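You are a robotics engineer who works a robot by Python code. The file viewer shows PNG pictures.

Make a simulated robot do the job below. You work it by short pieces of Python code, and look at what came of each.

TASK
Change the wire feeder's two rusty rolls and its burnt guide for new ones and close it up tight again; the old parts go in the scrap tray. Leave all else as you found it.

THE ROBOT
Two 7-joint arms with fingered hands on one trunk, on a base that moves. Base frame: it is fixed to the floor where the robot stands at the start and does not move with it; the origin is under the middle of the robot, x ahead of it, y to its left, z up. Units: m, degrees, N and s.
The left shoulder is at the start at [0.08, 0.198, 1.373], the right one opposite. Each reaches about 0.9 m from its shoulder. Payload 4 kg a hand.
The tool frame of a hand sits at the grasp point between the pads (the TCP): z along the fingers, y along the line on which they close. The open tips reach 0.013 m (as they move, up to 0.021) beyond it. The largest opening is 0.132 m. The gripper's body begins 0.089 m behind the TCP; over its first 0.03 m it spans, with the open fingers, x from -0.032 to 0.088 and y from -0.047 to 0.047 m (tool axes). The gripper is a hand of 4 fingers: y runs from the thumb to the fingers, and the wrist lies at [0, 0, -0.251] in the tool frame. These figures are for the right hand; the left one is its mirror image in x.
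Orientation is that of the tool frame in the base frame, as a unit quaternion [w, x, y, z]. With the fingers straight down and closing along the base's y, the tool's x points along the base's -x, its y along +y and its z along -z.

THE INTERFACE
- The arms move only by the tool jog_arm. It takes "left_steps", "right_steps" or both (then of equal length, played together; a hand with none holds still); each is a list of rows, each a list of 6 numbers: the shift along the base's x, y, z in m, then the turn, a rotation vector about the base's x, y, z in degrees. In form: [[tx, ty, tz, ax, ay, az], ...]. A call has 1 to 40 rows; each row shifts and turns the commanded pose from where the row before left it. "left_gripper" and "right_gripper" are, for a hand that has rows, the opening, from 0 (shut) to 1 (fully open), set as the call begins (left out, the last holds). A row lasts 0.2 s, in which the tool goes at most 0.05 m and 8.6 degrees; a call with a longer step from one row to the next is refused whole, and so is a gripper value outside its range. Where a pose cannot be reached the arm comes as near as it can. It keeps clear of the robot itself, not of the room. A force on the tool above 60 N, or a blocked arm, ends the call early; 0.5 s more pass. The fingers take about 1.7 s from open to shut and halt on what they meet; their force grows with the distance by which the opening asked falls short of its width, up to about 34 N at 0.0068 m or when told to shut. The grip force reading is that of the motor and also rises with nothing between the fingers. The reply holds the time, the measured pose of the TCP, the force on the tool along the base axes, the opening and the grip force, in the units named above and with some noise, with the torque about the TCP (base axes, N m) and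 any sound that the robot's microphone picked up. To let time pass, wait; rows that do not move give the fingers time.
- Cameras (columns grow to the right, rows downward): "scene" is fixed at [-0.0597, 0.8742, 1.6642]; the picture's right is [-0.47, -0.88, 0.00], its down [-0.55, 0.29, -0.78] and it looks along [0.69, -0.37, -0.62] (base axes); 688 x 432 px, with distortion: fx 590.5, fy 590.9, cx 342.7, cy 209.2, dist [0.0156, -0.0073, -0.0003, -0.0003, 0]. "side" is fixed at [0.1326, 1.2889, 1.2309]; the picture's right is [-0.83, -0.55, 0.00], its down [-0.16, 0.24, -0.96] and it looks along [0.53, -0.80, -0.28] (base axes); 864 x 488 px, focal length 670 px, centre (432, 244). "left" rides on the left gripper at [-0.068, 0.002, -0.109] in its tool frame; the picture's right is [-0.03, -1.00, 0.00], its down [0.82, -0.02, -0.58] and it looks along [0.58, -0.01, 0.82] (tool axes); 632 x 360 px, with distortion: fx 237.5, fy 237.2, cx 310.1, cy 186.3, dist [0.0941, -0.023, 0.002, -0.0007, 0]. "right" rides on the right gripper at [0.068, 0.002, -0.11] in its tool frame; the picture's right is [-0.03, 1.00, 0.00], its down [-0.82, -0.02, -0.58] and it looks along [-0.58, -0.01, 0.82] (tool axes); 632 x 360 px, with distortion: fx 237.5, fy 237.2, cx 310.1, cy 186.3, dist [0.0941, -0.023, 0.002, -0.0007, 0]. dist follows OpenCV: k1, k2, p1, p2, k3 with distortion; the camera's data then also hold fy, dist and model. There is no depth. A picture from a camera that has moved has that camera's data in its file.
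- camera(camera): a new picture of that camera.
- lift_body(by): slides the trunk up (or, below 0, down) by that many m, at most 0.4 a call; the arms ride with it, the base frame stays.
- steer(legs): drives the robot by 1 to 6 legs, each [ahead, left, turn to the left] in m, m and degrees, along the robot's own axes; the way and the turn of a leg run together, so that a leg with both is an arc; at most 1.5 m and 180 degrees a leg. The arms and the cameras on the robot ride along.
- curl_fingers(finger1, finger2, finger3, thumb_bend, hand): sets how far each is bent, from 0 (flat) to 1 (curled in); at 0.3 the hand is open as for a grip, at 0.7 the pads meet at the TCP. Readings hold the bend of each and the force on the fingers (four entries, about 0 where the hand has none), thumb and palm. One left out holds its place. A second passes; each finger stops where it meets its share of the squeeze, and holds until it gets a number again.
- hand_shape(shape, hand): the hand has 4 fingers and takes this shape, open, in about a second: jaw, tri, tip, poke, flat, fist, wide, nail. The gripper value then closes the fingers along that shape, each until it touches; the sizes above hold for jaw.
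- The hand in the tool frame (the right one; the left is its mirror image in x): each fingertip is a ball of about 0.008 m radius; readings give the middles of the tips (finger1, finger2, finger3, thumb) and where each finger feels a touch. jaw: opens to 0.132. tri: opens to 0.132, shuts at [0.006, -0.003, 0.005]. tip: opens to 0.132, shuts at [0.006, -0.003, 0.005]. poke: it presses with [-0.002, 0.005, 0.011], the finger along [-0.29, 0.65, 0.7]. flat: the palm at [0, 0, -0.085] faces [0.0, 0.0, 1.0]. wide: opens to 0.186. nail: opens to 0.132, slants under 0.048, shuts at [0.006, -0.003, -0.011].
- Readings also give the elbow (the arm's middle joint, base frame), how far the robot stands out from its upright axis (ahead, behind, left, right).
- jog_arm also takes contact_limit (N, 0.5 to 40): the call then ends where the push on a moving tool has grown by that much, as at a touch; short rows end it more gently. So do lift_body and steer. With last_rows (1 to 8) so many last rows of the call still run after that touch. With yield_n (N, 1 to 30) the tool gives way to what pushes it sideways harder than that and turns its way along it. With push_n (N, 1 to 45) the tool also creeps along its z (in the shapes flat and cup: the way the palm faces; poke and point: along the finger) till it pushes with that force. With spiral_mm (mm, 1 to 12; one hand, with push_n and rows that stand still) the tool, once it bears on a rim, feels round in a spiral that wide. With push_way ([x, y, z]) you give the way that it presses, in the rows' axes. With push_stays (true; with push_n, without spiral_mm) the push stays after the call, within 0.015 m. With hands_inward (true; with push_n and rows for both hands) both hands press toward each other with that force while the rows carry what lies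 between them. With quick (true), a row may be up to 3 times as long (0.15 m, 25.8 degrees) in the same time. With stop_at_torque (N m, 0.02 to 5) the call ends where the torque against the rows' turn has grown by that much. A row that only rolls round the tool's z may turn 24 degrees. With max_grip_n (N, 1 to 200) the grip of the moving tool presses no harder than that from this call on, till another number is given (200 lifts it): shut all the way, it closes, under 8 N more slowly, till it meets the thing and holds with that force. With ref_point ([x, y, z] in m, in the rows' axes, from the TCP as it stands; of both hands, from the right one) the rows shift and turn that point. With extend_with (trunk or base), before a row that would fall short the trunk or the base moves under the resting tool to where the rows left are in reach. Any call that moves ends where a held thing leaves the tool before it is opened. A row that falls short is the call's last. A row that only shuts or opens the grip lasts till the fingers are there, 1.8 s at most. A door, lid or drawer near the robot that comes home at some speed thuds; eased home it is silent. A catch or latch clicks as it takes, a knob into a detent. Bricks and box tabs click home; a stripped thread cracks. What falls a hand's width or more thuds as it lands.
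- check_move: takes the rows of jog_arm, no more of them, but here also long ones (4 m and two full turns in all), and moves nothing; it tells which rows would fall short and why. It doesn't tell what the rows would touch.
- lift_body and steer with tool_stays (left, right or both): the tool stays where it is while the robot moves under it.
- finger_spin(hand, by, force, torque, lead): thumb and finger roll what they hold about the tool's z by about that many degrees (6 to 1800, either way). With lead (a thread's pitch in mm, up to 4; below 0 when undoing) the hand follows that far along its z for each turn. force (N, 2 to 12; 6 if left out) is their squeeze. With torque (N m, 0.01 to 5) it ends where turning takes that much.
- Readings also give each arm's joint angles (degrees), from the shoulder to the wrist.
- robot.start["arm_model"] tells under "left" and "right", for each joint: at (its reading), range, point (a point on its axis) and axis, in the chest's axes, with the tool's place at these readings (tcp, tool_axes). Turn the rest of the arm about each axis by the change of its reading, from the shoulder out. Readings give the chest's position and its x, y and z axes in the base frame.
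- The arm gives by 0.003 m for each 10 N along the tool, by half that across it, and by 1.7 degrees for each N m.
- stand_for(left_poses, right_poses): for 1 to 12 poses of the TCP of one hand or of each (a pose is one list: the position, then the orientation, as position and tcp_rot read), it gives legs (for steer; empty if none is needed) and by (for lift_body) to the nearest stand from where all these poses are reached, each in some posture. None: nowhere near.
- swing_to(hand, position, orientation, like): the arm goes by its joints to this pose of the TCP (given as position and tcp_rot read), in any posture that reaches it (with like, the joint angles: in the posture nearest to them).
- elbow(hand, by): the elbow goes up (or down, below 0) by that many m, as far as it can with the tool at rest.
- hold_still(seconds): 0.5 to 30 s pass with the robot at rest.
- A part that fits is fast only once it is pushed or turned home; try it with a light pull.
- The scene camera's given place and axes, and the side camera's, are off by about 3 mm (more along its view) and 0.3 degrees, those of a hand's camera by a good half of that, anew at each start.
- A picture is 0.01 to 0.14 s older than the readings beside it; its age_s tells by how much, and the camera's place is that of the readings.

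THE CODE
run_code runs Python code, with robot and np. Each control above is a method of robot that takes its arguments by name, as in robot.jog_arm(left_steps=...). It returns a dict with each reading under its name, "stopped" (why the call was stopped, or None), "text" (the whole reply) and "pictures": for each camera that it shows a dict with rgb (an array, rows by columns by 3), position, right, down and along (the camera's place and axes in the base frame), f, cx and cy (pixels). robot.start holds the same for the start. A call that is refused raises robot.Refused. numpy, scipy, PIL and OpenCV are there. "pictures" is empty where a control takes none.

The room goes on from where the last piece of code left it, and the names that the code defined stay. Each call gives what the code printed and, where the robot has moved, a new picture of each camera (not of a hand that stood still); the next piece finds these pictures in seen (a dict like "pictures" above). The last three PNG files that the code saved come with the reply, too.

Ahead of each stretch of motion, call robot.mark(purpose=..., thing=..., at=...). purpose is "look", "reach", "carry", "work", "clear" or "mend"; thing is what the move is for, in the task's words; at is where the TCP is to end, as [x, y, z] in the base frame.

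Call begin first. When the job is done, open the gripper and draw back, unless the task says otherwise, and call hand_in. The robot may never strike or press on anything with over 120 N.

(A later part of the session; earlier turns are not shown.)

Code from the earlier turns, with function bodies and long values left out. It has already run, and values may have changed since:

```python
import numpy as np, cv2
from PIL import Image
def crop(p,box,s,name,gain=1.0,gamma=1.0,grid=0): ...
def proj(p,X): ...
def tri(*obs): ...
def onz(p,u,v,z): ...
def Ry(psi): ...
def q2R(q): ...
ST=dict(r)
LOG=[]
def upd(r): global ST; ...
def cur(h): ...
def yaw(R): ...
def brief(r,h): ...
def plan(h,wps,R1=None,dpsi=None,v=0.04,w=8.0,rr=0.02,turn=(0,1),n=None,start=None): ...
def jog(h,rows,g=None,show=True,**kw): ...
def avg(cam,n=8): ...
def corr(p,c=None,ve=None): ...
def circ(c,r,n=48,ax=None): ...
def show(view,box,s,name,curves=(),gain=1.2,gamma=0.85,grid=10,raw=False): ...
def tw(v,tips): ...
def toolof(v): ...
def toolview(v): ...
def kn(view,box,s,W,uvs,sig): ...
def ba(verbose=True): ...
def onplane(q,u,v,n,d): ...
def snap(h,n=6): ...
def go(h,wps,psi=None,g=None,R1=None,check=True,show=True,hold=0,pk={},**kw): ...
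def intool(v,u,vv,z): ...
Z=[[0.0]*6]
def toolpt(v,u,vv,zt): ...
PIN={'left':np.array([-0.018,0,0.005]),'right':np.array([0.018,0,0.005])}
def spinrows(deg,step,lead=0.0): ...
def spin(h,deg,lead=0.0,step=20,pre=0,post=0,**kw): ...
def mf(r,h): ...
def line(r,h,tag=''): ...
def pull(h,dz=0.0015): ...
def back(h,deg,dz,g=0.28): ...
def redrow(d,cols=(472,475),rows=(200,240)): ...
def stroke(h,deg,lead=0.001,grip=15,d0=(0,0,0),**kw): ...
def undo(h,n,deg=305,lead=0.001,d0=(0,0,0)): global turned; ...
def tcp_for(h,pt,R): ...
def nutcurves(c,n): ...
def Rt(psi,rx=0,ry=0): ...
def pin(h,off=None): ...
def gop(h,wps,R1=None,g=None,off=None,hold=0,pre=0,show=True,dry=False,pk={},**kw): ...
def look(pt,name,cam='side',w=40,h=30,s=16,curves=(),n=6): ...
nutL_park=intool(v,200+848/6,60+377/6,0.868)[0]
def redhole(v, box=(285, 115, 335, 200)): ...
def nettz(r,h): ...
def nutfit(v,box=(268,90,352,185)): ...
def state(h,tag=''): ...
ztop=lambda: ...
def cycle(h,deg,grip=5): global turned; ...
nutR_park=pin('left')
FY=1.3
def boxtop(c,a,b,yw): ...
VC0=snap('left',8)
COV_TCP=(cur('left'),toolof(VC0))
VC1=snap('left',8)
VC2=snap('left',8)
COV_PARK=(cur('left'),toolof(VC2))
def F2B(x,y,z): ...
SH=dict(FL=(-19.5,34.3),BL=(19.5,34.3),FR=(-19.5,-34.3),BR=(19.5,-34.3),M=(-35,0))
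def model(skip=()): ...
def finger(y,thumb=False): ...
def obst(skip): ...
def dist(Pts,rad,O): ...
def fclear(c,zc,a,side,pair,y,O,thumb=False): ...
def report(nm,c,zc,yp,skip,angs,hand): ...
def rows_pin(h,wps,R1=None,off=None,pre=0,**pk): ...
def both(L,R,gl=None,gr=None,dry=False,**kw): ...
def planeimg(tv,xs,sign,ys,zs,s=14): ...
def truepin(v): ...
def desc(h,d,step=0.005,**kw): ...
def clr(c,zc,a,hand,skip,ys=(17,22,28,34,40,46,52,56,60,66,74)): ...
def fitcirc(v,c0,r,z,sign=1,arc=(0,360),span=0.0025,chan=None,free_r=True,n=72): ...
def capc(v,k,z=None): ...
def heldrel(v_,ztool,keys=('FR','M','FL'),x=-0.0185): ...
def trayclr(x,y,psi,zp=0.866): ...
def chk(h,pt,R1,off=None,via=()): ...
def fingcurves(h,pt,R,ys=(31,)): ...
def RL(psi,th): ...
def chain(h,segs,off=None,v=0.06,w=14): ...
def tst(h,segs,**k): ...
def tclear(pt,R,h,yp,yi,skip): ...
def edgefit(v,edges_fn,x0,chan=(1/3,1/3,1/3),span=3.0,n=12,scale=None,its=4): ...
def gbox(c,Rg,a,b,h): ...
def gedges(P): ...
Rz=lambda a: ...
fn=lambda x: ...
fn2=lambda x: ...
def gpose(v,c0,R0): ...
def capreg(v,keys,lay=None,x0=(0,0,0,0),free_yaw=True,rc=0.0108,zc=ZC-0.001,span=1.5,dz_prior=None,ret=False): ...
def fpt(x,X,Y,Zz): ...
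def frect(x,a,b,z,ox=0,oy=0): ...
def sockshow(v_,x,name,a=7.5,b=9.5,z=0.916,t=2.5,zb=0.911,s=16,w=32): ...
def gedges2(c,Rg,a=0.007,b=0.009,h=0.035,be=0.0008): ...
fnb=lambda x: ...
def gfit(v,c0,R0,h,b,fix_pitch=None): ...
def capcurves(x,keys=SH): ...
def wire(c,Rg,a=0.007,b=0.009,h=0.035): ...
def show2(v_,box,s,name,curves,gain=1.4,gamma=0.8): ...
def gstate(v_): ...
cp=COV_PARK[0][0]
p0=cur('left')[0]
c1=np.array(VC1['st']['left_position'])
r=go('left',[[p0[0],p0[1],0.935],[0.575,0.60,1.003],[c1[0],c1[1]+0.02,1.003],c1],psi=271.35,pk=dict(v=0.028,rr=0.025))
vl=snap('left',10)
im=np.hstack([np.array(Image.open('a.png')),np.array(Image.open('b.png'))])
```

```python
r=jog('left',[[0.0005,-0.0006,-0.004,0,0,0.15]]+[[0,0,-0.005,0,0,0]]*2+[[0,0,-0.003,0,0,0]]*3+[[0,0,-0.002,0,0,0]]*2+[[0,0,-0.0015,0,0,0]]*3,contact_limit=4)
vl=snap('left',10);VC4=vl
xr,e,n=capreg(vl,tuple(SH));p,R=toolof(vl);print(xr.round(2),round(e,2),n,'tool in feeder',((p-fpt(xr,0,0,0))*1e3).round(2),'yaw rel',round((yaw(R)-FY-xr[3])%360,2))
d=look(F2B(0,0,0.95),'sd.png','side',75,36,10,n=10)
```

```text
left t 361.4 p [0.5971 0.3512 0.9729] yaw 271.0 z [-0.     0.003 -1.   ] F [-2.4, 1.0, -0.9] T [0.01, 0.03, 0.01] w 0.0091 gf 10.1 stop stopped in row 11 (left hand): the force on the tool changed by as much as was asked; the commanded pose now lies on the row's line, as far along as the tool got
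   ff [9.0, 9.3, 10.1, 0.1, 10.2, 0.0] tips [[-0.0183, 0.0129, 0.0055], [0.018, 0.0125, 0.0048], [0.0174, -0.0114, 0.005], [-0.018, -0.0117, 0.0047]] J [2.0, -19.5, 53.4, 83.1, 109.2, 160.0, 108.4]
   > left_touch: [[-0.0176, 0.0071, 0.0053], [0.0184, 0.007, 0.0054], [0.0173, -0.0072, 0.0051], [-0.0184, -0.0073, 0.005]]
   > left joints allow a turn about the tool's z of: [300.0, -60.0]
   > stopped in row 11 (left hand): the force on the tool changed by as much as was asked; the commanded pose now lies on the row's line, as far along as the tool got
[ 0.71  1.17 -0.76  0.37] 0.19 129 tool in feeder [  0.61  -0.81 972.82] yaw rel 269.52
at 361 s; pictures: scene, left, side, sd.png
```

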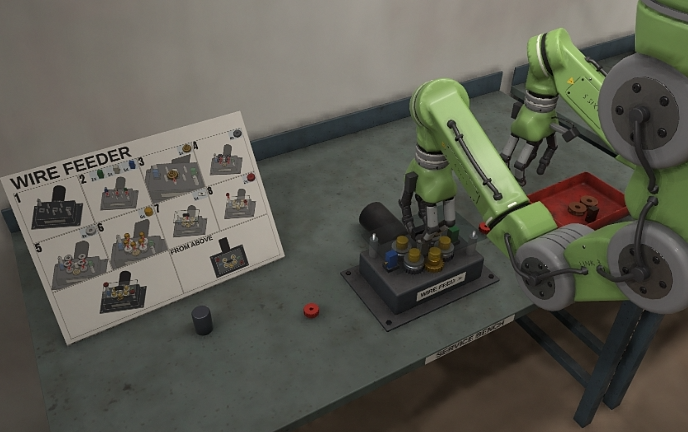

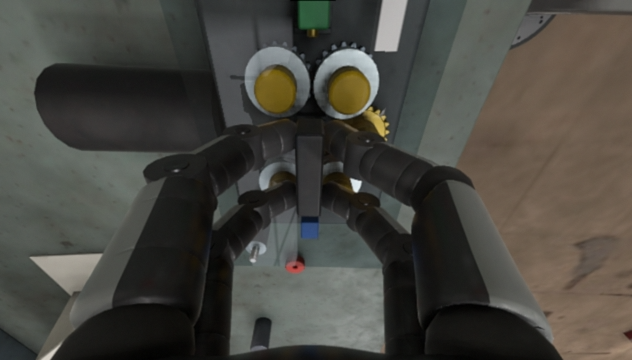

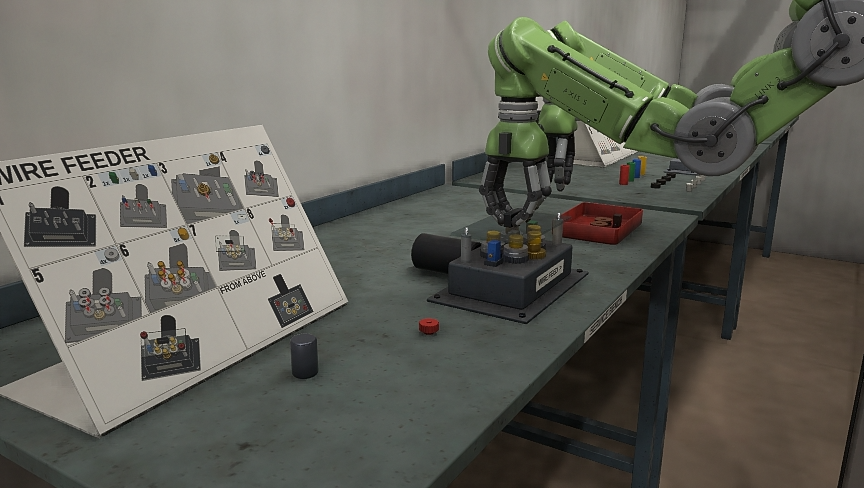

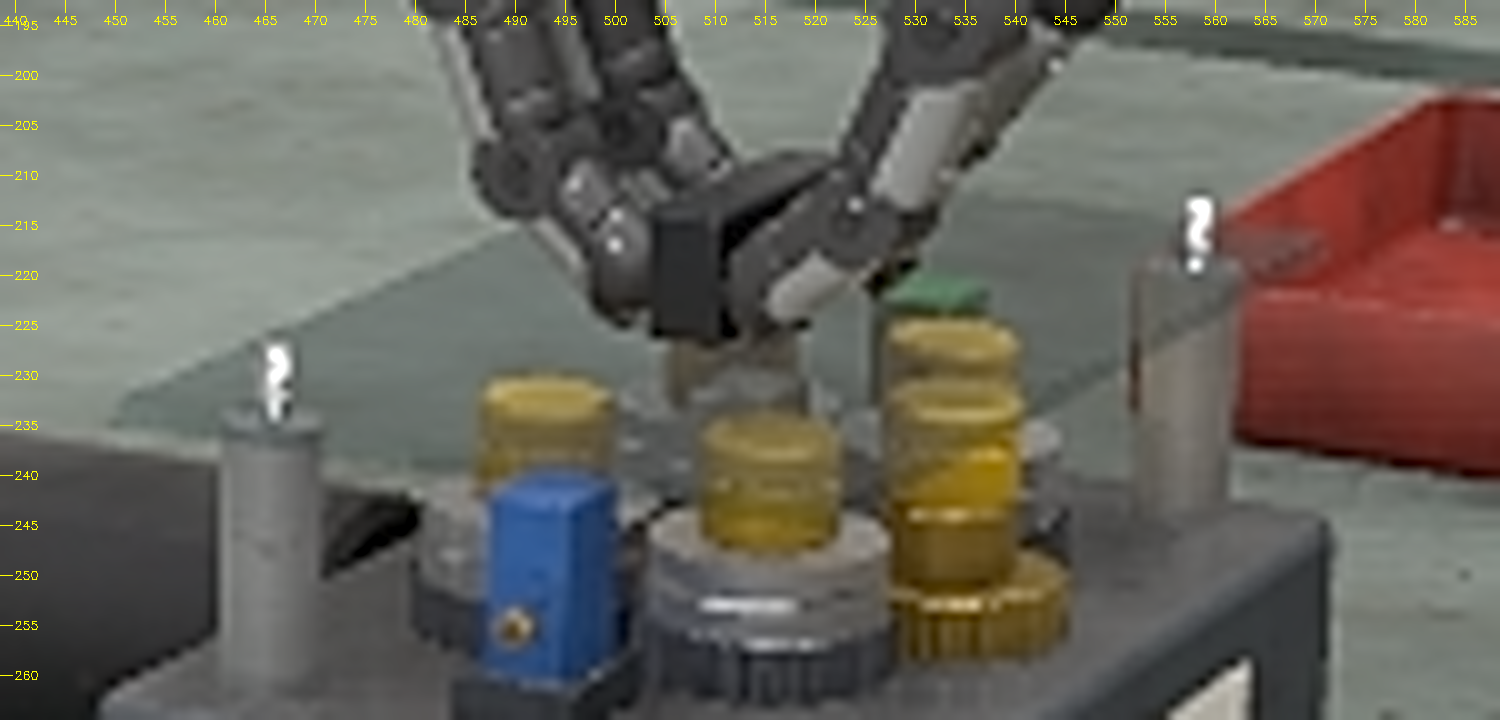

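```python
import inspect
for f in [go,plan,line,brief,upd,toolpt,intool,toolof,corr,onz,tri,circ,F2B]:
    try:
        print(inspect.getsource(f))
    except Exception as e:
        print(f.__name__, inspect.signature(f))
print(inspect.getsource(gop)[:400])
vS=avg('scene',6);vD=avg('side',6);vL=snap('left',6)
Image.fromarray(vS['rgb']).resize((1376,864),Image.LANCZOS).save('a.png')
Image.fromarray(vD['rgb']).resize((1728,976),Image.LANCZOS).save('b.png')
Image.fromarray(vL['rgb']).resize((1264,720),Image.LANCZOS).save('c.png')
print(ST['left_joints'] if 'left_joints' in ST else list(ST.keys()))
```

```text
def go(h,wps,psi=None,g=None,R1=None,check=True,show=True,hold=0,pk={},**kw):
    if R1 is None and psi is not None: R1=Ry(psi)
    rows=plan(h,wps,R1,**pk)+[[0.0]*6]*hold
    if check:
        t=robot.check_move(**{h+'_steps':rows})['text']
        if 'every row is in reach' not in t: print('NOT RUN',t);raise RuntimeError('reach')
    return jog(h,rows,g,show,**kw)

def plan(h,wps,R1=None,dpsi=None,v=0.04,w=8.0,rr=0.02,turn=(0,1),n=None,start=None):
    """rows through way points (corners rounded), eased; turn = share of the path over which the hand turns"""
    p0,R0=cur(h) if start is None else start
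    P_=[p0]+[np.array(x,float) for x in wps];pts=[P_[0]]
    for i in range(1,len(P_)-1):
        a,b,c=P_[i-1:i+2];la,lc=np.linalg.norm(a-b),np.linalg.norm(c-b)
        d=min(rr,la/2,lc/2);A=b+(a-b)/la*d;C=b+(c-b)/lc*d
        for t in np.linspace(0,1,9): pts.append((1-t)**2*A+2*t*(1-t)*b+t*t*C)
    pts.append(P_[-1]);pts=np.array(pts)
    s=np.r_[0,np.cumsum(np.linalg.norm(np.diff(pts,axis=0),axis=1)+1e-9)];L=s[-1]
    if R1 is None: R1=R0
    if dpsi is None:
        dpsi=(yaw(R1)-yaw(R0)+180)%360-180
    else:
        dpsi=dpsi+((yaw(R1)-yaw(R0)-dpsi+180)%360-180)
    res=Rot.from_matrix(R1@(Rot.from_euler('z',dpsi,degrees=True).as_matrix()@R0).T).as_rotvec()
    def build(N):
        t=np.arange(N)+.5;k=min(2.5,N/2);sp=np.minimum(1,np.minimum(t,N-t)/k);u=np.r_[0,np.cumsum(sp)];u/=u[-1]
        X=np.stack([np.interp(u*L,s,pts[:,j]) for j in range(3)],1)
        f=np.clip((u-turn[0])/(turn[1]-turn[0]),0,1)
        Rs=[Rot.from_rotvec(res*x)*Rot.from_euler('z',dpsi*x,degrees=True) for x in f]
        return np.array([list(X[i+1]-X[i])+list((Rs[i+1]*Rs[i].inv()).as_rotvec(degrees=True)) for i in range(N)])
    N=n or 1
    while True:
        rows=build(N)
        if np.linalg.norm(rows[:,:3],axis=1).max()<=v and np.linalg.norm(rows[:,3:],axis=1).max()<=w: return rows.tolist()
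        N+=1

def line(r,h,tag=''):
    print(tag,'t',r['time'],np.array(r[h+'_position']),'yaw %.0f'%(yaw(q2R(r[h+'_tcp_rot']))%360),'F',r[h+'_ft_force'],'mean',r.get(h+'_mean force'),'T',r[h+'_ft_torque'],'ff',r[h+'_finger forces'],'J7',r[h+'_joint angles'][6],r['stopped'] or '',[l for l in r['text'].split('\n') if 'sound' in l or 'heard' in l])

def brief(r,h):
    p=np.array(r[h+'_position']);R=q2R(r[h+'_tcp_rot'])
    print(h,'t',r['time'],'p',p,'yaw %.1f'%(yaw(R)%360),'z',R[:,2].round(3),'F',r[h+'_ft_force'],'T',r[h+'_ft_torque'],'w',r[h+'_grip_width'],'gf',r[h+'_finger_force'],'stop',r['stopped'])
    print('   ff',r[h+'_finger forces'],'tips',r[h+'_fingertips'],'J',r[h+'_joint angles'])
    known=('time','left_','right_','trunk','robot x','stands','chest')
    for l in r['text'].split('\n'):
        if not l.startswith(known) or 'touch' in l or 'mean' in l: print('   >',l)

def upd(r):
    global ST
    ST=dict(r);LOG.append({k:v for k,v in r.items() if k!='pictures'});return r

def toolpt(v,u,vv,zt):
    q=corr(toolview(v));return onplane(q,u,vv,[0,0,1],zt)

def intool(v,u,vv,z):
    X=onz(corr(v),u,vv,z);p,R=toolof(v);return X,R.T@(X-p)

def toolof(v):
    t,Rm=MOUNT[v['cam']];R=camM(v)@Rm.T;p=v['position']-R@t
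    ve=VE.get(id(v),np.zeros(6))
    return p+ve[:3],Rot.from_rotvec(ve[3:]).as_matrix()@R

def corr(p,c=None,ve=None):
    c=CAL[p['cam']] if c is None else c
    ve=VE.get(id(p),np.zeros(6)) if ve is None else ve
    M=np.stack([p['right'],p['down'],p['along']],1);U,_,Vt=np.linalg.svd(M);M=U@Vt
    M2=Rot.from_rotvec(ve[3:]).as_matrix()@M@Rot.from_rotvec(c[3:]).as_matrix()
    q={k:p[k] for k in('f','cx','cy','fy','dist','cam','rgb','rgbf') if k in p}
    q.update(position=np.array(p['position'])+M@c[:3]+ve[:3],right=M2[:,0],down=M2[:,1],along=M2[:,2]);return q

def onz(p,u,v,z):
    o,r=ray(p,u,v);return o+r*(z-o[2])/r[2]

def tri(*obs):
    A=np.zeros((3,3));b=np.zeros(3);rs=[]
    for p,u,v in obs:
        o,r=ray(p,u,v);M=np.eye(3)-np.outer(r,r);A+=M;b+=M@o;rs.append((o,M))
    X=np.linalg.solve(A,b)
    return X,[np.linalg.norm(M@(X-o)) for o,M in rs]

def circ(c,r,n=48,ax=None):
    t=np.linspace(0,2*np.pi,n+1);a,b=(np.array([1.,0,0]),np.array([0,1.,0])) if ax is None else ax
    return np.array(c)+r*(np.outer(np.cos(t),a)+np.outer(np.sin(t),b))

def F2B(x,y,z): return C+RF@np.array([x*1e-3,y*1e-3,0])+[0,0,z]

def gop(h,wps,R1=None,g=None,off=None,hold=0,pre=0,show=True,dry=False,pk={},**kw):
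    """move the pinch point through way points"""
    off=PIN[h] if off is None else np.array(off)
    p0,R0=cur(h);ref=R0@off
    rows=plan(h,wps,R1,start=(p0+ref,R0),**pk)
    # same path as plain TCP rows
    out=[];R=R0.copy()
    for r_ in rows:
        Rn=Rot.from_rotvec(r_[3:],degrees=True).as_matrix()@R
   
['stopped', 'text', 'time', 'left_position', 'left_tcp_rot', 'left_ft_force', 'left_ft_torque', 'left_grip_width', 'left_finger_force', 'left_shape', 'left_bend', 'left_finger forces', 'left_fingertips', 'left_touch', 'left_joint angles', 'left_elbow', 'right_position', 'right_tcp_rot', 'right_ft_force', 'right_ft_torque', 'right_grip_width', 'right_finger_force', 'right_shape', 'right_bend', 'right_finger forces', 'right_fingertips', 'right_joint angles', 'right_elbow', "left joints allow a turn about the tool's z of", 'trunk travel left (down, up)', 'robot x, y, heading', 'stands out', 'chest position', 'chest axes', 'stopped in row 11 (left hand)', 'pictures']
at 361 s; pictures: a.png, b.png, c.png
```

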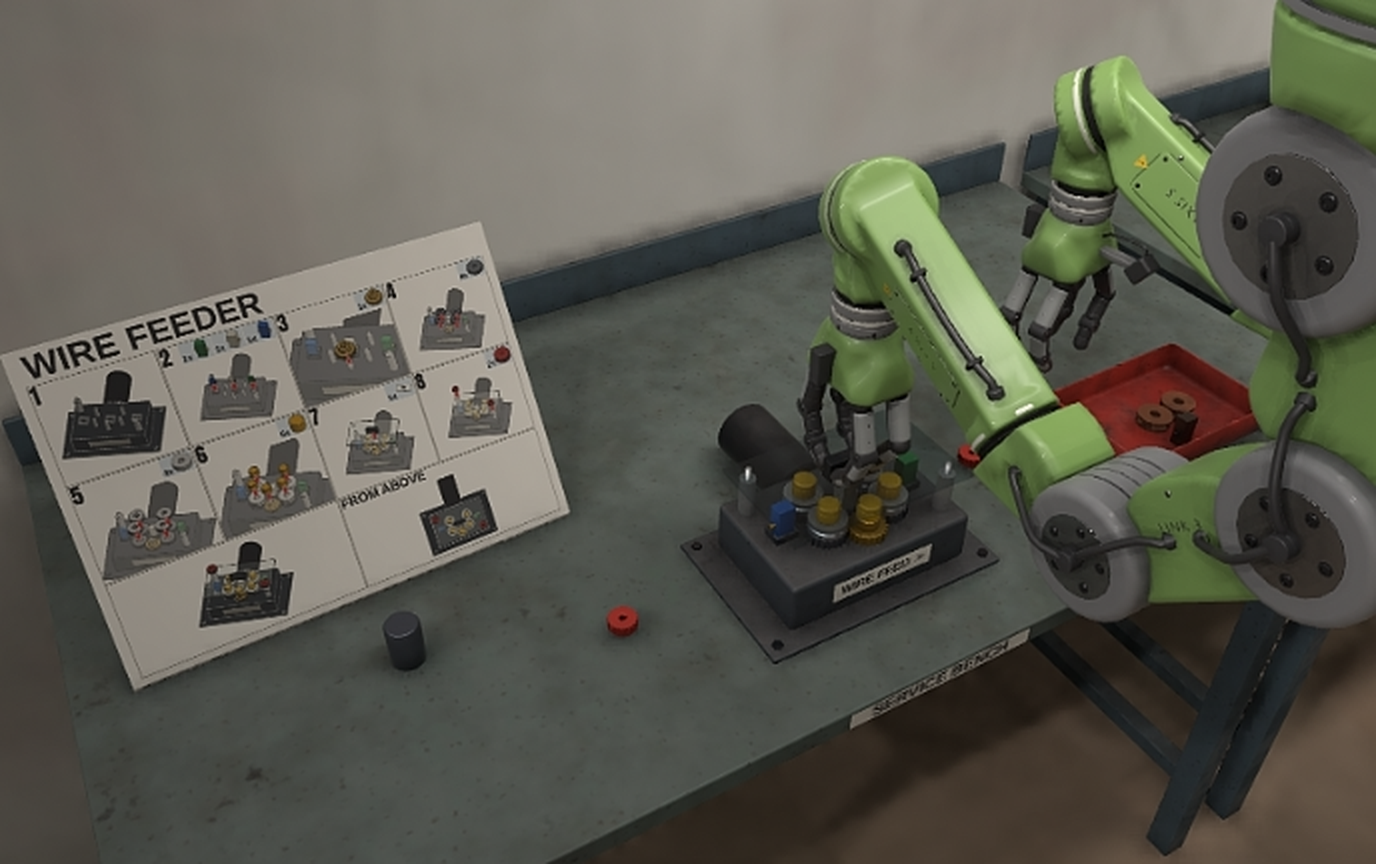

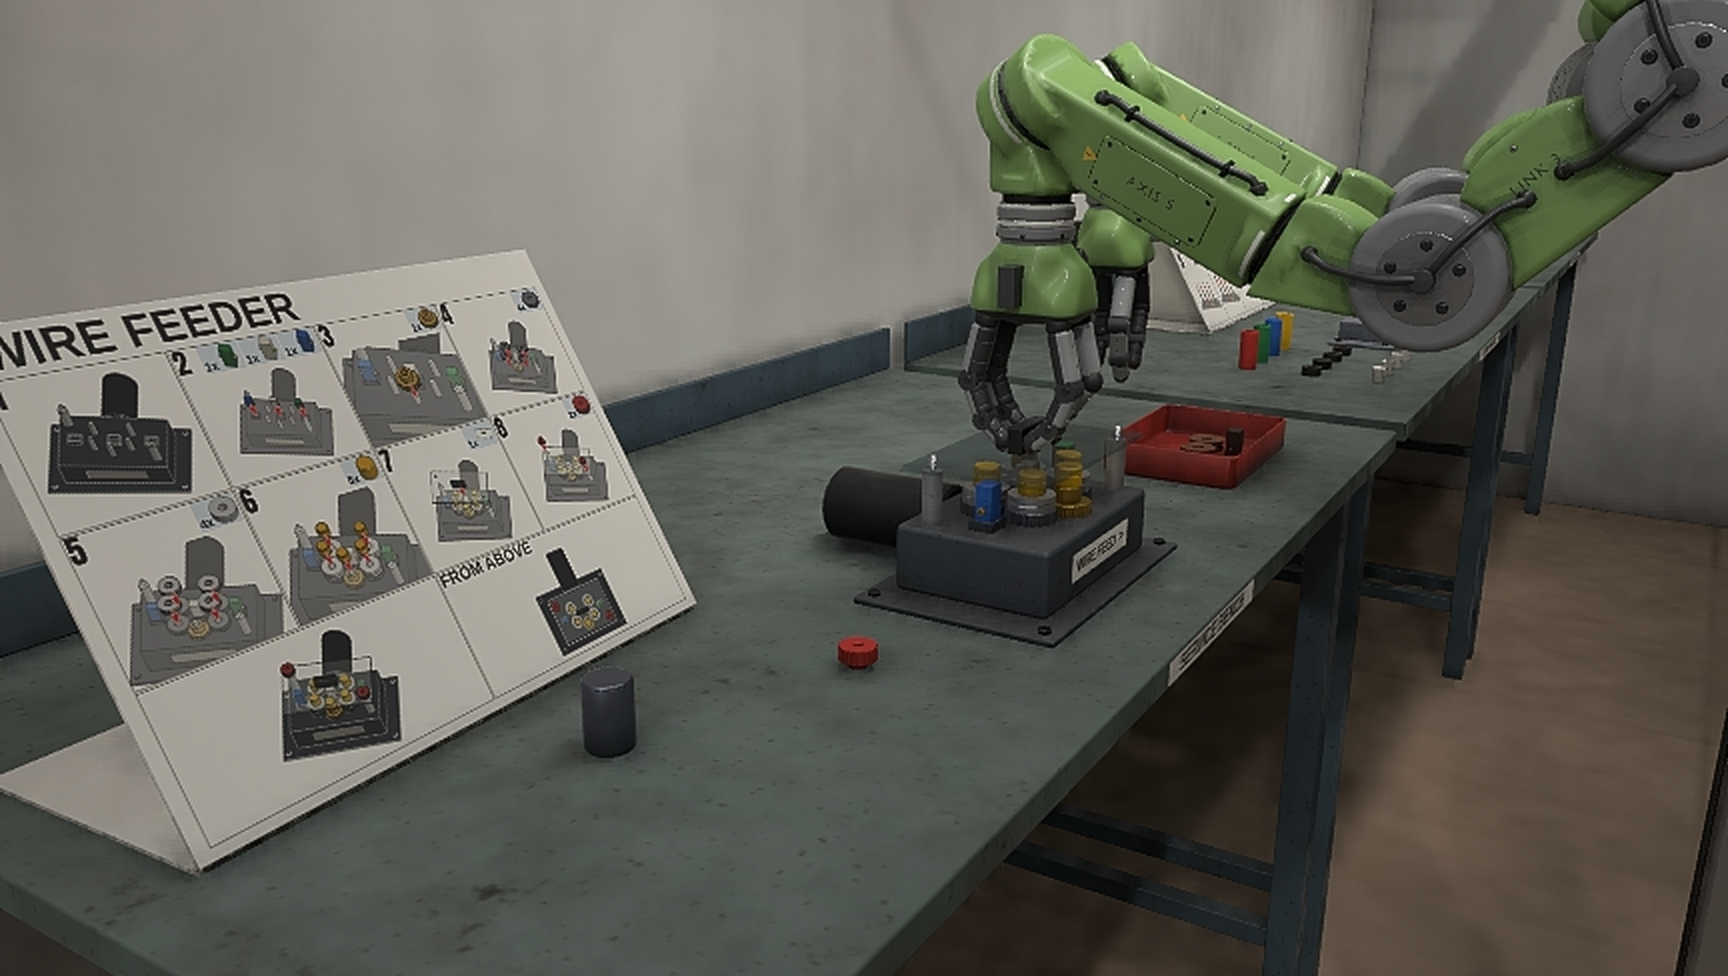

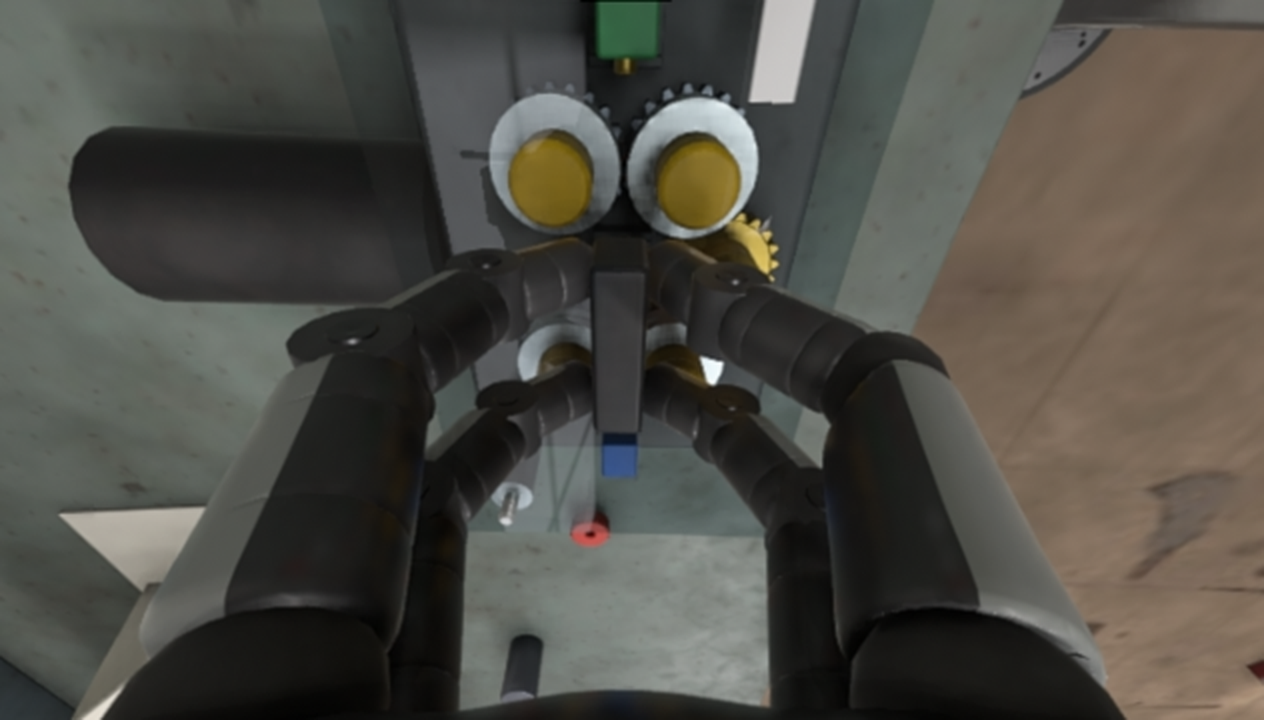

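```python
for i,r in enumerate(LOG[:75]):
    h='left'
    try:
        R=q2R(r[h+'_tcp_rot'])
        print(i,r['time'],np.round(np.array(r[h+'_position'])+R@PIN[h],4),'psi %.0f'%(yaw(R)%360),'w',r[h+'_grip_width'],'F',r[h+'_ft_force'],'Tz %.3f'%nettz(r,h),'ff',r[h+'_finger forces'],'J7',r[h+'_joint angles'][6],(r['stopped'] or '')[:50],[l[:80] for l in r['text'].split('\n') if 'sound' in l or 'heard' in l])
    except Exception as e: print(i,e)
print(ST['text'])
```

```text
146.5  []
26 87.2 [0.6354 0.4367 0.9773] psi 327 w 0.019 F [0.1, -0.6, -0.4] Tz -0.000 ff [14.7, 0.0, 0.1, 0.0, 14.6, 0.0] J7 146.3  []
27 89.3 [0.6403 0.4651 0.9951] psi 293 w 0.0089 F [0.6, 0.5, -0.1] Tz -0.013 ff [0.1, 0.0, 0.1, 0.0, 0.0, 0.0] J7 115.3 stopped in row 9 (left hand): the held thing left  ['heard: thud']
28 92.5 [0.6404 0.4652 0.9949] psi 293 w 0.0101 F [0.6, -0.7, 0.7] Tz -0.023 ff [0.0, 0.0, 0.0, 0.1, 0.1, 0.0] J7 115.3  []
29 96.2 [0.4295 0.5899 0.9003] psi 183 w 0.0366 F [-0.5, 0.2, -0.4] Tz -0.016 ff [0.0, 0.1, 0.1, 0.1, 0.1, 0.1] J7 -0.9  []
30 97.7 [0.4306 0.5923 0.8635] psi 181 w 0.0289 F [0.5, -0.4, 0.7] Tz -0.017 ff [0.0, 0.0, 0.1, 0.0, 0.0, 0.0] J7 1.2  []
31 99.6 [0.4316 0.5911 0.8642] psi 186 w 0.0065 F [-0.5, 0.5, -0.4] Tz 0.006 ff [4.4, 0.1, 0.0, 0.0, 3.7, 0.0] J7 5.5  []
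32 102.6 [0.5848 0.5901 0.8697] psi 250 w 0.0059 F [-0.1, 0.3, 0.1] Tz 0.014 ff [5.7, 0.2, 0.0, 0.0, 4.9, 0.0] J7 85.6  []
33 104.8 [0.5839 0.5917 0.8635] psi 250 w 0.0069 F [-0.8, -0.1, 0.3] Tz 0.012 ff [8.9, 0.0, 0.0, 0.0, 6.3, 0.1] J7 86.8 stopped in row 9 (left hand): the force on the too []
34 106.5 [0.5895 0.5878 0.8979] psi 249 w 0.0558 F [-0.2, -1.6, 0.2] Tz 0.009 ff [0.0, 0.0, 0.0, 0.0, 0.0, 0.1] J7 80.8  []
35 108.7 [0.6011 0.5828 0.8717] psi 250 w 0.0556 F [-0.2, 1.0, -0.3] Tz -0.000 ff [0.0, 0.0, 0.0, 0.1, 0.0, 0.0] J7 82.7  []
36 110.5 [0.626  0.5742 0.8783] psi 250 w 0.0556 F [0.2, -0.5, -0.1] Tz -0.001 ff [0.0, 0.0, 0.0, 0.1, 0.1, 0.0] J7 85.2  []
37 115.2 [0.5694 0.2642 0.992 ] psi 350 w 0.036 F [0.5, 0.2, -0.1] Tz 0.035 ff [0.1, 0.1, 0.1, 0.0, 0.0, 0.0] J7 -144.1  []
38 116.3 [0.5754 0.265  0.9686] psi 350 w 0.0255 F [-0.8, 0.7, -0.4] Tz -0.010 ff [0.0, 0.0, 0.0, 0.1, 0.0, 0.0] J7 -142.0  []
39 118.7 [0.5738 0.2657 0.968 ] psi 350 w 0.0002 F [-1.0, -0.4, 0.6] Tz 0.004 ff [0.0, 0.1, 0.0, 0.0, 0.0, 0.0] J7 -141.9  []
40 120.9 [0.5564 0.2687 0.9682] psi 350 w 0.0379 F [-0.2, -1.0, -0.2] Tz -0.002 ff [0.1, 0.1, 0.0, 0.1, 0.0, 0.0] J7 -142.9  []
41 123.7 [0.5557 0.2678 0.9671] psi 354 w 0.0203 F [0.7, -1.4, 0.4] Tz -0.026 ff [19.6, 0.0, 0.0, 0.1, 20.6, 0.0] J7 -139.4  []
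42 128.2 [0.5553 0.2673 0.9698] psi 285 w 0.0197 F [0.2, -0.6, 1.0] Tz -0.011 ff [6.4, 0.0, 0.0, 0.0, 6.4, 0.0] J7 135.8  []
43 132.8 [0.5559 0.2677 0.9671] psi 350 w 0.0361 F [-0.1, 0.7, -0.4] Tz -0.002 ff [0.0, 0.0, 0.1, 0.0, 0.0, 0.0] J7 -139.1  []
44 137.3 [0.5566 0.2667 0.9704] psi 285 w 0.0193 F [-1.2, 0.8, 0.4] Tz -0.033 ff [4.8, 0.0, 0.0, 0.0, 5.9, 0.0] J7 129.7  []
45 141.9 [0.5549 0.2672 0.9708] psi 350 w 0.0355 F [-0.3, -0.2, -0.1] Tz 0.025 ff [0.0, 0.0, 0.0, 0.0, 0.0, 0.0] J7 -139.1  []
46 146.3 [0.5555 0.2688 0.971 ] psi 285 w 0.0159 F [-2.1, -0.3, -0.7] Tz -0.002 ff [4.0, 0.0, 0.0, 0.0, 5.7, 0.0] J7 128.9  []
47 150.9 [0.5575 0.2687 0.9706] psi 350 w 0.0378 F [0.0, -0.4, 1.0] Tz -0.013 ff [0.1, 0.0, 0.0, 0.0, 0.0, 0.0] J7 -139.5  []
48 156.0 [0.5575 0.266  0.9717] psi 285 w 0.0184 F [0.1, 0.6, -0.7] Tz -0.014 ff [3.3, 0.0, 0.0, 0.0, 3.2, 0.0] J7 128.9  []
49 160.5 [0.5554 0.2679 0.9732] psi 350 w 0.0377 F [0.1, -0.6, 0.1] Tz 0.030 ff [0.0, 0.1, 0.0, 0.0, 0.1, 0.0] J7 -139.6  []
50 165.1 [0.557  0.2665 0.9714] psi 285 w 0.018 F [-0.4, 0.4, 0.0] Tz 0.025 ff [4.3, 0.1, 0.1, 0.1, 3.9, 0.0] J7 128.9  []
51 170.0 [0.5563 0.2667 0.972 ] psi 350 w 0.0362 F [0.6, -0.3, 1.2] Tz -0.007 ff [0.0, 0.0, 0.0, 0.0, 0.1, 0.0] J7 -138.9  []
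52 174.9 [0.557  0.268  0.9722] psi 285 w 0.0207 F [-1.0, -1.0, 1.2] Tz -0.008 ff [3.4, 0.0, 0.0, 0.0, 4.9, 0.0] J7 128.9  []
53 176.0 [0.5568 0.2669 0.9738] psi 285 w 0.0215 F [-1.8, -0.4, -1.3] Tz -0.014 ff [3.2, 0.0, 0.0, 0.1, 4.9, 0.0] J7 128.8  []
54 180.4 [0.5563 0.2686 0.9728] psi 350 w 0.0361 F [0.2, 0.2, 0.4] Tz 0.006 ff [0.0, 0.1, 0.0, 0.0, 0.1, 0.0] J7 -139.9  []
55 185.2 [0.556  0.2682 0.9754] psi 285 w 0.0202 F [0.7, -0.1, 0.0] Tz 0.008 ff [5.1, 0.1, 0.0, 0.0, 5.0, 0.1] J7 128.9  []
56 185.9 [0.5562 0.2686 0.9757] psi 285 w 0.0202 F [0.3, 0.6, -0.8] Tz -0.030 ff [5.0, 0.1, 0.0, 0.1, 5.1, 0.0] J7 128.8  []
57 187.0 [0.5561 0.2683 0.9896] psi 285 w 0.0194 F [0.7, -0.2, -0.1] Tz -0.021 ff [4.3, 0.0, 0.1, 0.1, 4.3, 0.0] J7 128.9  []
58 189.4 [0.6446 0.1492 0.8665] psi 271 w 0.0193 F [0.7, 0.5, 0.0] Tz -0.013 ff [4.2, 0.0, 0.1, 0.0, 4.2, 0.0] J7 157.7  []
59 191.5 [0.6444 0.1495 0.861 ] psi 271 w 0.0193 F [-0.4, 0.5, 0.0] Tz 0.007 ff [4.3, 0.0, 0.0, 0.1, 4.4, 0.0] J7 158.5 stopped in row 8 (left hand): the force on the too []
60 193.4 [0.6454 0.1499 0.8644] psi 271 w 0.0376 F [0.0, 0.1, 0.4] Tz 0.010 ff [0.1, 0.1, 0.0, 0.0, 0.1, 0.0] J7 158.1  []
61 196.1 [0.5966 0.3337 1.0007] psi 271 w 0.0376 F [0.6, -0.1, 0.7] Tz -0.001 ff [0.0, 0.1, 0.0, 0.0, 0.0, 0.0] J7 105.2  []
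62 197.3 [0.5966 0.3338 0.9689] psi 271 w 0.0259 F [0.6, 0.2, 0.5] Tz 0.009 ff [0.0, 0.1, 0.0, 0.1, 0.0, 0.0] J7 113.2  []
63 199.8 [0.5969 0.3338 0.9685] psi 271 w 0.0097 F [-1.1, 0.9, 0.8] Tz -0.012 ff [8.4, 8.8, 9.2, 0.0, 9.8, 0.0] J7 113.3  []
64 201.6 [0.597  0.3337 0.9941] psi 271 w 0.0097 F [-0.3, 0.1, -0.8] Tz 0.015 ff [9.0, 9.1, 8.7, 0.0, 9.1, 0.1] J7 108.5  []
65 204.6 [0.5133 0.6496 0.8689] psi 271 w 0.0097 F [-0.1, 0.2, -1.4] Tz 0.012 ff [8.9, 8.7, 8.7, 0.1, 9.0, 0.1] J7 88.3  []
66 206.5 [0.515  0.6517 0.8648] psi 271 w 0.0097 F [0.7, -0.3, 0.0] Tz -0.012 ff [9.1, 9.3, 8.6, 0.1, 9.3, 0.0] J7 89.0 stopped in row 7 (left hand): the force on the too []
67 210.2 [0.5149 0.6516 0.9099] psi 271 w 0.039 F [0.0, 0.4, -0.7] Tz 0.010 ff [0.1, 0.1, 0.0, 0.0, 0.0, 0.1] J7 81.8  []
68 211.1 [0.5149 0.6515 0.9099] psi 271 w 0.039 F [-0.7, 0.2, 0.4] Tz -0.018 ff [0.0, 0.1, 0.1, 0.0, 0.0, 0.0] J7 81.8  []
69 213.6 [0.5149 0.6516 0.9099] psi 271 w 0.039 F [-0.6, -0.3, -0.5] Tz 0.001 ff [0.0, 0.0, 0.0, 0.0, 0.0, 0.0] J7 81.8  []
70 213.9 [0.5149 0.6515 0.9099] psi 271 w 0.039 F [-0.2, 0.1, 0.8] Tz -0.001 ff [0.0, 0.1, 0.0, 0.0, 0.0, 0.0] J7 81.8  []
71 214.8 [0.5148 0.6512 0.91  ] psi 271 w 0.039 F [0.5, 1.0, -0.3] Tz 0.018 ff [0.1, 0.0, 0.0, 0.0, 0.0, 0.1] J7 81.8  []
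72 216.0 [0.5149 0.6515 0.9099] psi 271 w 0.039 F [0.3, 0.2, 0.0] Tz 0.015 ff [0.0, 0.0, 0.1, 0.0, 0.0, 0.0] J7 81.8  []
73 220.0 [0.5743 0.3853 0.9845] psi 211 w 0.0812 F [0.2, -0.5, 0.0] Tz -0.010 ff [0.0, 0.1, 0.2, 0.1, 0.0, 0.0] J7 47.1  []
74 221.8 [0.5762 0.3835 0.9415] psi 211 w 0.0812 F [0.4, 0.3, -0.1] Tz -0.019 ff [0.0, 0.0, 0.1, 0.0, 0.0, 0.1] J7 55.0  []
time: 361.4
left_position: [0.5971, 0.3512, 0.9729]
left_tcp_rot: [-0.001, 0.701, 0.713, 0.001]
left_ft_force: [-2.4, 1.0, -0.9]
left_ft_torque: [0.01, 0.03, 0.01]
left_grip_width: 0.0091
left_finger_force: 10.1
left_shape: tip
left_bend: [0.67, 0.68, 0.68, 0.67]
left_finger forces: [9.0, 9.3, 10.1, 0.1, 10.2, 0.0]
left_fingertips: [[-0.0183, 0.0129, 0.0055], [0.018, 0.0125, 0.0048], [0.0174, -0.0114, 0.005], [-0.018, -0.0117, 0.0047]]
left_touch: [[-0.0176, 0.0071, 0.0053], [0.0184, 0.007, 0.0054], [0.0173, -0.0072, 0.0051], [-0.0184, -0.0073, 0.005]]
left_joint angles: [2.0, -19.5, 53.4, 83.1, 109.2, 160.0, 108.4]
left_elbow: [0.3094, 0.3408, 1.1182]
right_position: [0.6528, 0.0652, 0.9753]
right_tcp_rot: [0.0, -0.1, 0.995, -0.002]
right_ft_force: [0.1, -0.2, 0.5]
right_ft_torque: [-0.05, -0.02, 0.03]
right_grip_width: 0.0432
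right_finger_force: 0.0
right_shape: jaw
right_bend: [0.57, 0.57, 0.57, 0.57]
right_finger forces: [0.0, 0.0, 0.0, 0.1, 0.0, 0.0]
right_fingertips: [[0.0184, 0.0305, 0.0057], [-0.0178, 0.0293, 0.0054], [-0.0178, -0.03, 0.0043], [0.018, -0.0305, 0.0045]]
right_joint angles: [-16.6, 4.1, 33.7, 80.3, 105.8, 163.7, 21.1]
right_elbow: [0.3768, -0.0177, 1.1169]
left joints allow a turn about the tool's z of: [300.0, -60.0]
trunk travel left (down, up): [-0.805, 0.035]
robot x, y, heading: [0.159, 0.1393, -0.1]
stands out: [0.554, 0.275, 0.275, 0.282]
chest position: [0.1626, 0.1399, 1.3952]
chest axes: [[1.0, 0.0, -0.0016], [0.0, 1.0, -0.0004], [0.0016, 0.0004, 1.0]]
stopped in row 11 (left hand): the force on the tool changed by as much as was asked; the commanded pose now lies on the row's line, as far along as the tool got
at 361 s; pictures: none, as the robot has not moved
```

```python
for i,r in enumerate(LOG[:27]):
    h='left'
    try:
        R=q2R(r[h+'_tcp_rot'])
        print(i,r['time'],np.round(np.array(r[h+'_position'])+R@PIN[h],4),'psi %.0f'%(yaw(R)%360),r[h+'_shape'],'w',r[h+'_grip_width'],'F',r[h+'_ft_force'],'Tz %.3f'%nettz(r,h),'ff',r[h+'_finger forces'],'J7',r[h+'_joint angles'][6],(r['stopped'] or '')[:70],[l[:80] for l in r['text'].split('\n') if 'sound' in l or 'heard' in l])
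    except Exception as e: print(i,e)
print(nutL_park,nutR_park)
cs=nutcurves(np.r_[nutL_park[:2],0.867],[0,0,1])
d1=look(np.r_[nutL_park[:2],0.86],'a.png','side',24,18,20,cs)
d2=look(np.r_[nutL_park[:2],0.86],'b.png','scene',24,18,20,cs)
u=proj(corr(vL),np.r_[nutL_park[:2],0.867])[0].astype(int)
show(vL,(u[0]-24,u[1]-18,u[0]+24,u[1]+18),20,'c.png',cs)
```

```text
0 6.9 [0.4414 0.2784 1.0303] psi 180 tip w 0.0466 F [0.6, 0.5, 0.0] Tz 0.059 ff [0.0, 0.0, 0.0, 0.0, 0.1, 0.1] J7 2.5  []
1 9.2 [0.6018 0.4203 1.0302] psi 180 tip w 0.0466 F [-0.7, 0.3, -0.9] Tz 0.005 ff [0.0, 0.0, 0.1, 0.1, 0.0, 0.1] J7 2.4  []
2 11.0 [0.6166 0.4324 0.9702] psi 180 tip w 0.0323 F [0.4, 0.9, -0.1] Tz -0.004 ff [0.1, 0.1, 0.0, 0.1, 0.0, 0.1] J7 18.7  []
3 11.5 [0.6162 0.432  0.9702] psi 180 tip w 0.0323 F [-0.3, 0.2, 0.0] Tz 0.018 ff [0.0, 0.0, 0.0, 0.0, 0.0, 0.0] J7 18.7  []
4 13.0 [0.618  0.4336 0.9687] psi 180 tip w 0.0 F [0.3, -0.1, 0.4] Tz -0.000 ff [1.0, 0.9, 1.0, 0.0, 1.7, 0.1] J7 18.9  []
5 15.1 [0.6351 0.4329 0.9682] psi 180 tip w 0.0386 F [-0.1, -0.2, -0.2] Tz 0.016 ff [0.0, 0.0, 0.0, 0.0, 0.1, 0.0] J7 20.2  []
6 17.2 [0.6351 0.4338 0.9672] psi 180 tip w 0.0145 F [-1.0, -0.4, -0.5] Tz 0.010 ff [10.6, 0.0, 0.0, 0.1, 10.7, 0.0] J7 20.3  []
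7 21.6 [0.6364 0.4339 0.9672] psi 324 tip w 0.0145 F [0.5, -3.0, -0.9] Tz -0.011 ff [21.9, 0.0, 0.0, 0.0, 23.6, 0.1] J7 148.7  []
8 26.1 [0.6365 0.4347 0.9685] psi 28 tip w 0.0377 F [0.3, -0.3, -1.0] Tz 0.017 ff [0.0, 0.1, 0.0, 0.1, 0.0, 0.0] J7 -123.4  []
9 28.1 [0.6363 0.4342 0.9686] psi 28 tip w 0.0196 F [0.8, -0.3, -4.3] Tz -0.002 ff [12.2, 0.0, 0.1, 0.1, 13.1, 0.1] J7 -123.4  []
10 32.4 [0.6349 0.4335 0.9688] psi 328 tip w 0.0196 F [0.3, -2.4, -0.5] Tz -0.022 ff [13.1, 0.0, 0.0, 0.1, 14.7, 0.0] J7 147.2  []
11 33.1 [0.6349 0.4335 0.9692] psi 328 tip w 0.0196 F [0.1, -1.7, -3.2] Tz 0.006 ff [12.6, 0.0, 0.0, 0.1, 14.6, 0.0] J7 147.1  []
12 38.6 [0.6366 0.4345 0.9691] psi 22 tip w 0.0372 F [-0.5, 0.3, 0.8] Tz -0.008 ff [0.1, 0.0, 0.1, 0.0, 0.0, 0.0] J7 -128.8  []
13 44.0 [0.6363 0.4345 0.969 ] psi 328 tip w 0.0189 F [-1.1, -1.0, 0.7] Tz -0.024 ff [13.1, 0.0, 0.0, 0.0, 15.3, 0.1] J7 146.9  []
14 44.8 [0.6361 0.4346 0.9694] psi 327 tip w 0.0189 F [-0.3, -2.3, -2.5] Tz -0.059 ff [12.9, 0.0, 0.0, 0.0, 15.1, 0.0] J7 146.7  []
15 49.5 [0.6361 0.4337 0.9703] psi 22 tip w 0.0359 F [0.0, -0.4, 0.3] Tz 0.037 ff [0.0, 0.0, 0.1, 0.0, 0.0, 0.2] J7 -128.9  []
16 54.5 [0.6371 0.434  0.9712] psi 328 tip w 0.0178 F [-2.1, -2.9, 0.0] Tz -0.016 ff [13.0, 0.0, 0.1, 0.0, 16.0, 0.0] J7 146.8  []
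17 55.2 [0.6371 0.4339 0.9716] psi 328 tip w 0.0179 F [0.2, -1.1, -2.9] Tz 0.009 ff [12.8, 0.1, 0.0, 0.1, 14.5, 0.1] J7 147.0  []
18 60.5 [0.6355 0.4345 0.9723] psi 22 tip w 0.0361 F [0.2, 0.6, 0.8] Tz -0.009 ff [0.1, 0.0, 0.0, 0.1, 0.1, 0.0] J7 -128.6  []
19 65.7 [0.6356 0.4341 0.9729] psi 328 tip w 0.0209 F [-1.0, -3.6, -0.2] Tz -0.006 ff [12.3, 0.0, 0.0, 0.0, 15.7, 0.0] J7 146.8  []
20 66.4 [0.6363 0.4341 0.9742] psi 328 tip w 0.0209 F [0.1, -2.4, -3.0] Tz 0.007 ff [12.8, 0.1, 0.1, 0.1, 14.4, 0.0] J7 146.8  []
21 71.0 [0.6353 0.4344 0.9733] psi 22 tip w 0.0387 F [0.4, -0.7, 0.3] Tz 0.004 ff [0.0, 0.0, 0.0, 0.1, 0.0, 0.0] J7 -129.7  []
22 75.7 [0.6367 0.4343 0.9716] psi 328 tip w 0.0196 F [-0.4, -1.4, -0.9] Tz -0.025 ff [13.4, 0.0, 0.0, 0.1, 14.9, 0.0] J7 147.0  []
23 76.3 [0.6364 0.4335 0.9744] psi 328 tip w 0.0196 F [0.6, -1.9, -4.4] Tz -0.006 ff [12.9, 0.0, 0.0, 0.1, 14.7, 0.0] J7 146.9  []
24 81.0 [0.6352 0.4344 0.9728] psi 22 tip w 0.0366 F [0.5, 0.2, 0.1] Tz 0.030 ff [0.1, 0.0, 0.0, 0.0, 0.1, 0.0] J7 -129.8  []
25 86.4 [0.6357 0.4342 0.9745] psi 327 tip w 0.019 F [0.6, -1.6, 1.0] Tz -0.012 ff [13.9, 0.0, 0.1, 0.0, 15.6, 0.0] J7 146.5  []
26 87.2 [0.6354 0.4367 0.9773] psi 327 tip w 0.019 F [0.1, -0.6, -0.4] Tz -0.000 ff [14.7, 0.0, 0.1, 0.0, 14.6, 0.0] J7 146.3  []
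[0.6078 0.5769 0.868 ] [0.6444 0.1495 0.861 ]
at 361 s; pictures: a.png, b.png, c.png
```

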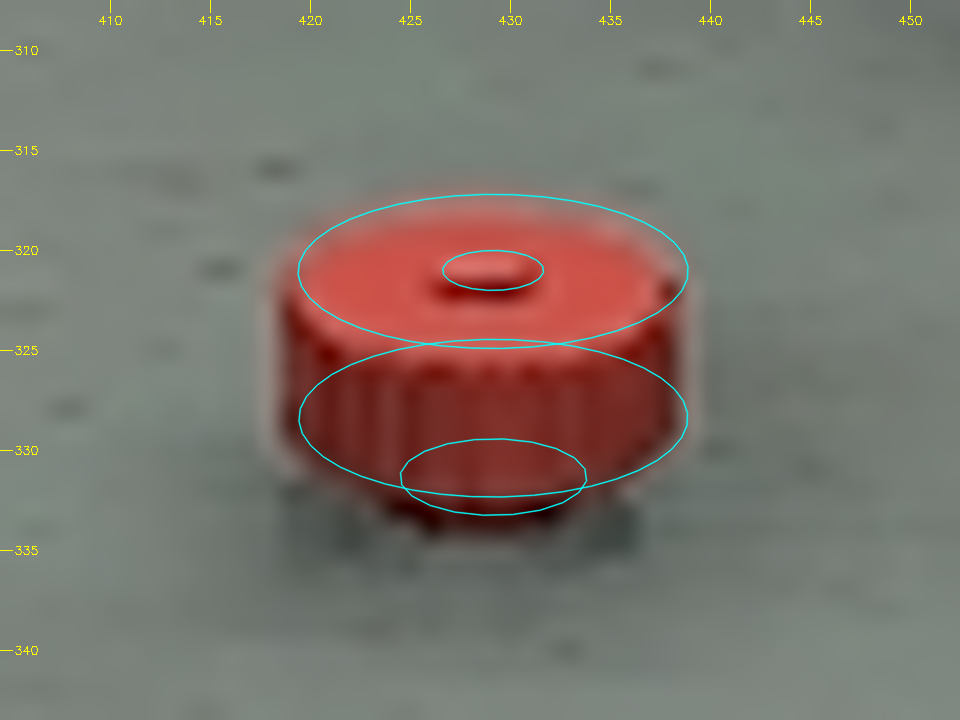

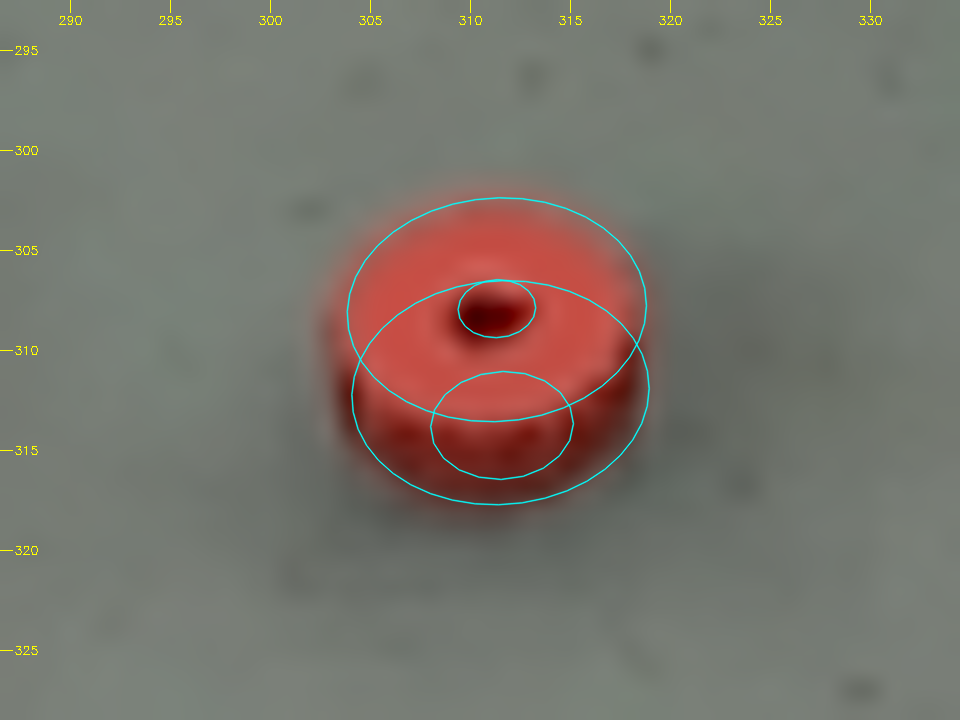

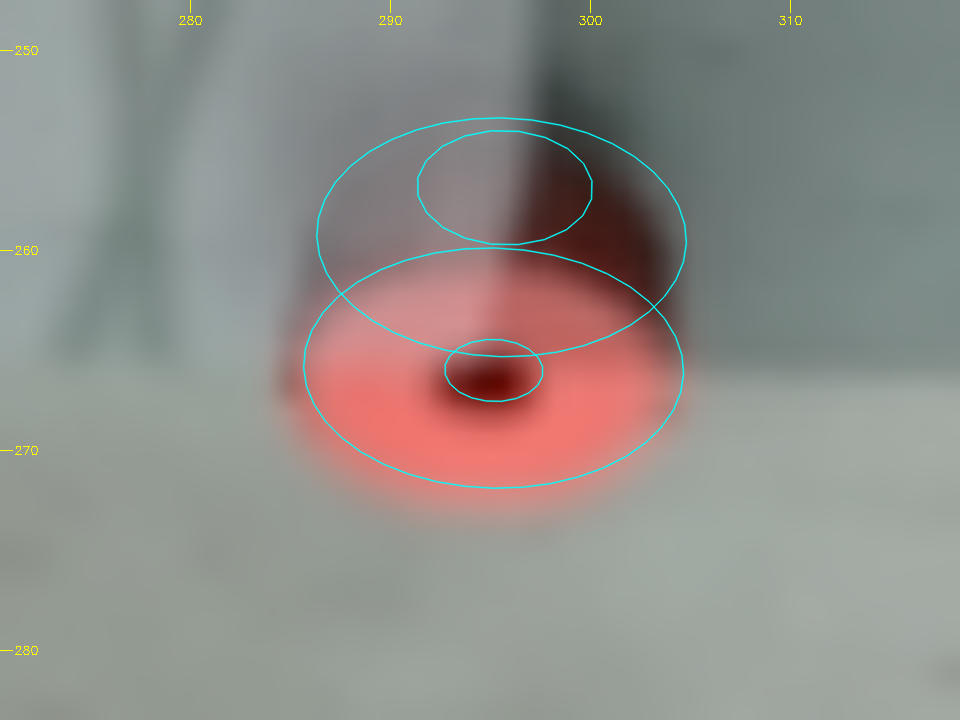

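```python
nL=np.array([0.6078,0.5769,0.8635])
p0=pin('left')
wps=[[p0[0],p0[1]+0.004,0.998],[0.603,0.52,0.998],[nL[0],nL[1],0.93],nL]
R1=Ry(300)
rows=rows_pin('left',wps,R1,pre=3,v=0.04,w=8,rr=0.035,turn=(0.3,0.85))
print(len(rows),robot.check_move(left_steps=rows)['text'][:200])
robot.mark(purpose='clear',thing='cover',at=[0.597,0.355,1.003])
# release and first part of the rise, then the reach, as one motion
robot.mark(purpose='reach',thing='left cover nut',at=tcp_for('left',nL,R1).round(4).tolist())
r=jog('left',rows,g=0.28,max_grip_n=4)
v=snap('left',6)
c,rr_,e,n=fitcirc(v,nL,0.0135,0.867,sign=1,chan=[1,-1,0])
print('nut',c,rr_,e,n,'truepin',truepin(v),'d',(c-truepin(v))*1e3,redhole(v))
show2(v,(250,90,370,200),8,'a.png',[circ(c,rr_)])
```

```text
15 every row is in reach
left fingertips at the last pose, as now bent (base frame): [[0.619, 0.583, 0.862], [0.6, 0.614, 0.862], [0.579, 0.602, 0.862], [0.597, 0.571, 0.862]]
left t 365.9 p [0.5974 0.5928 0.8672] yaw 300.3 z [-0.004 -0.002 -1.   ] F [-0.2, 0.4, 0.6] T [0.01, -0.01, 0.02] w 0.0353 gf 0.0 stop None
   ff [0.0, 0.0, 0.0, 0.1, 0.0, 0.1] tips [[-0.0185, 0.0265, 0.0057], [0.0178, 0.0271, 0.0058], [0.0184, -0.0267, 0.0065], [-0.0182, -0.0248, 0.0058]] J [35.6, 8.6, 17.7, 75.1, 135.2, 126.8, 129.8]
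   > left joints allow a turn about the tool's z of: [320.0, -40.0]
nut [0.6088 0.5771 0.867 ] 0.013684214053252899 0.10558081444584679 72 truepin [0.6072 0.5765 0.8633] d [1.5577 0.593  3.7404] (array([308.2907, 139.4012]), np.int32(172))
at 366 s; pictures: scene, left, side, a.png
```

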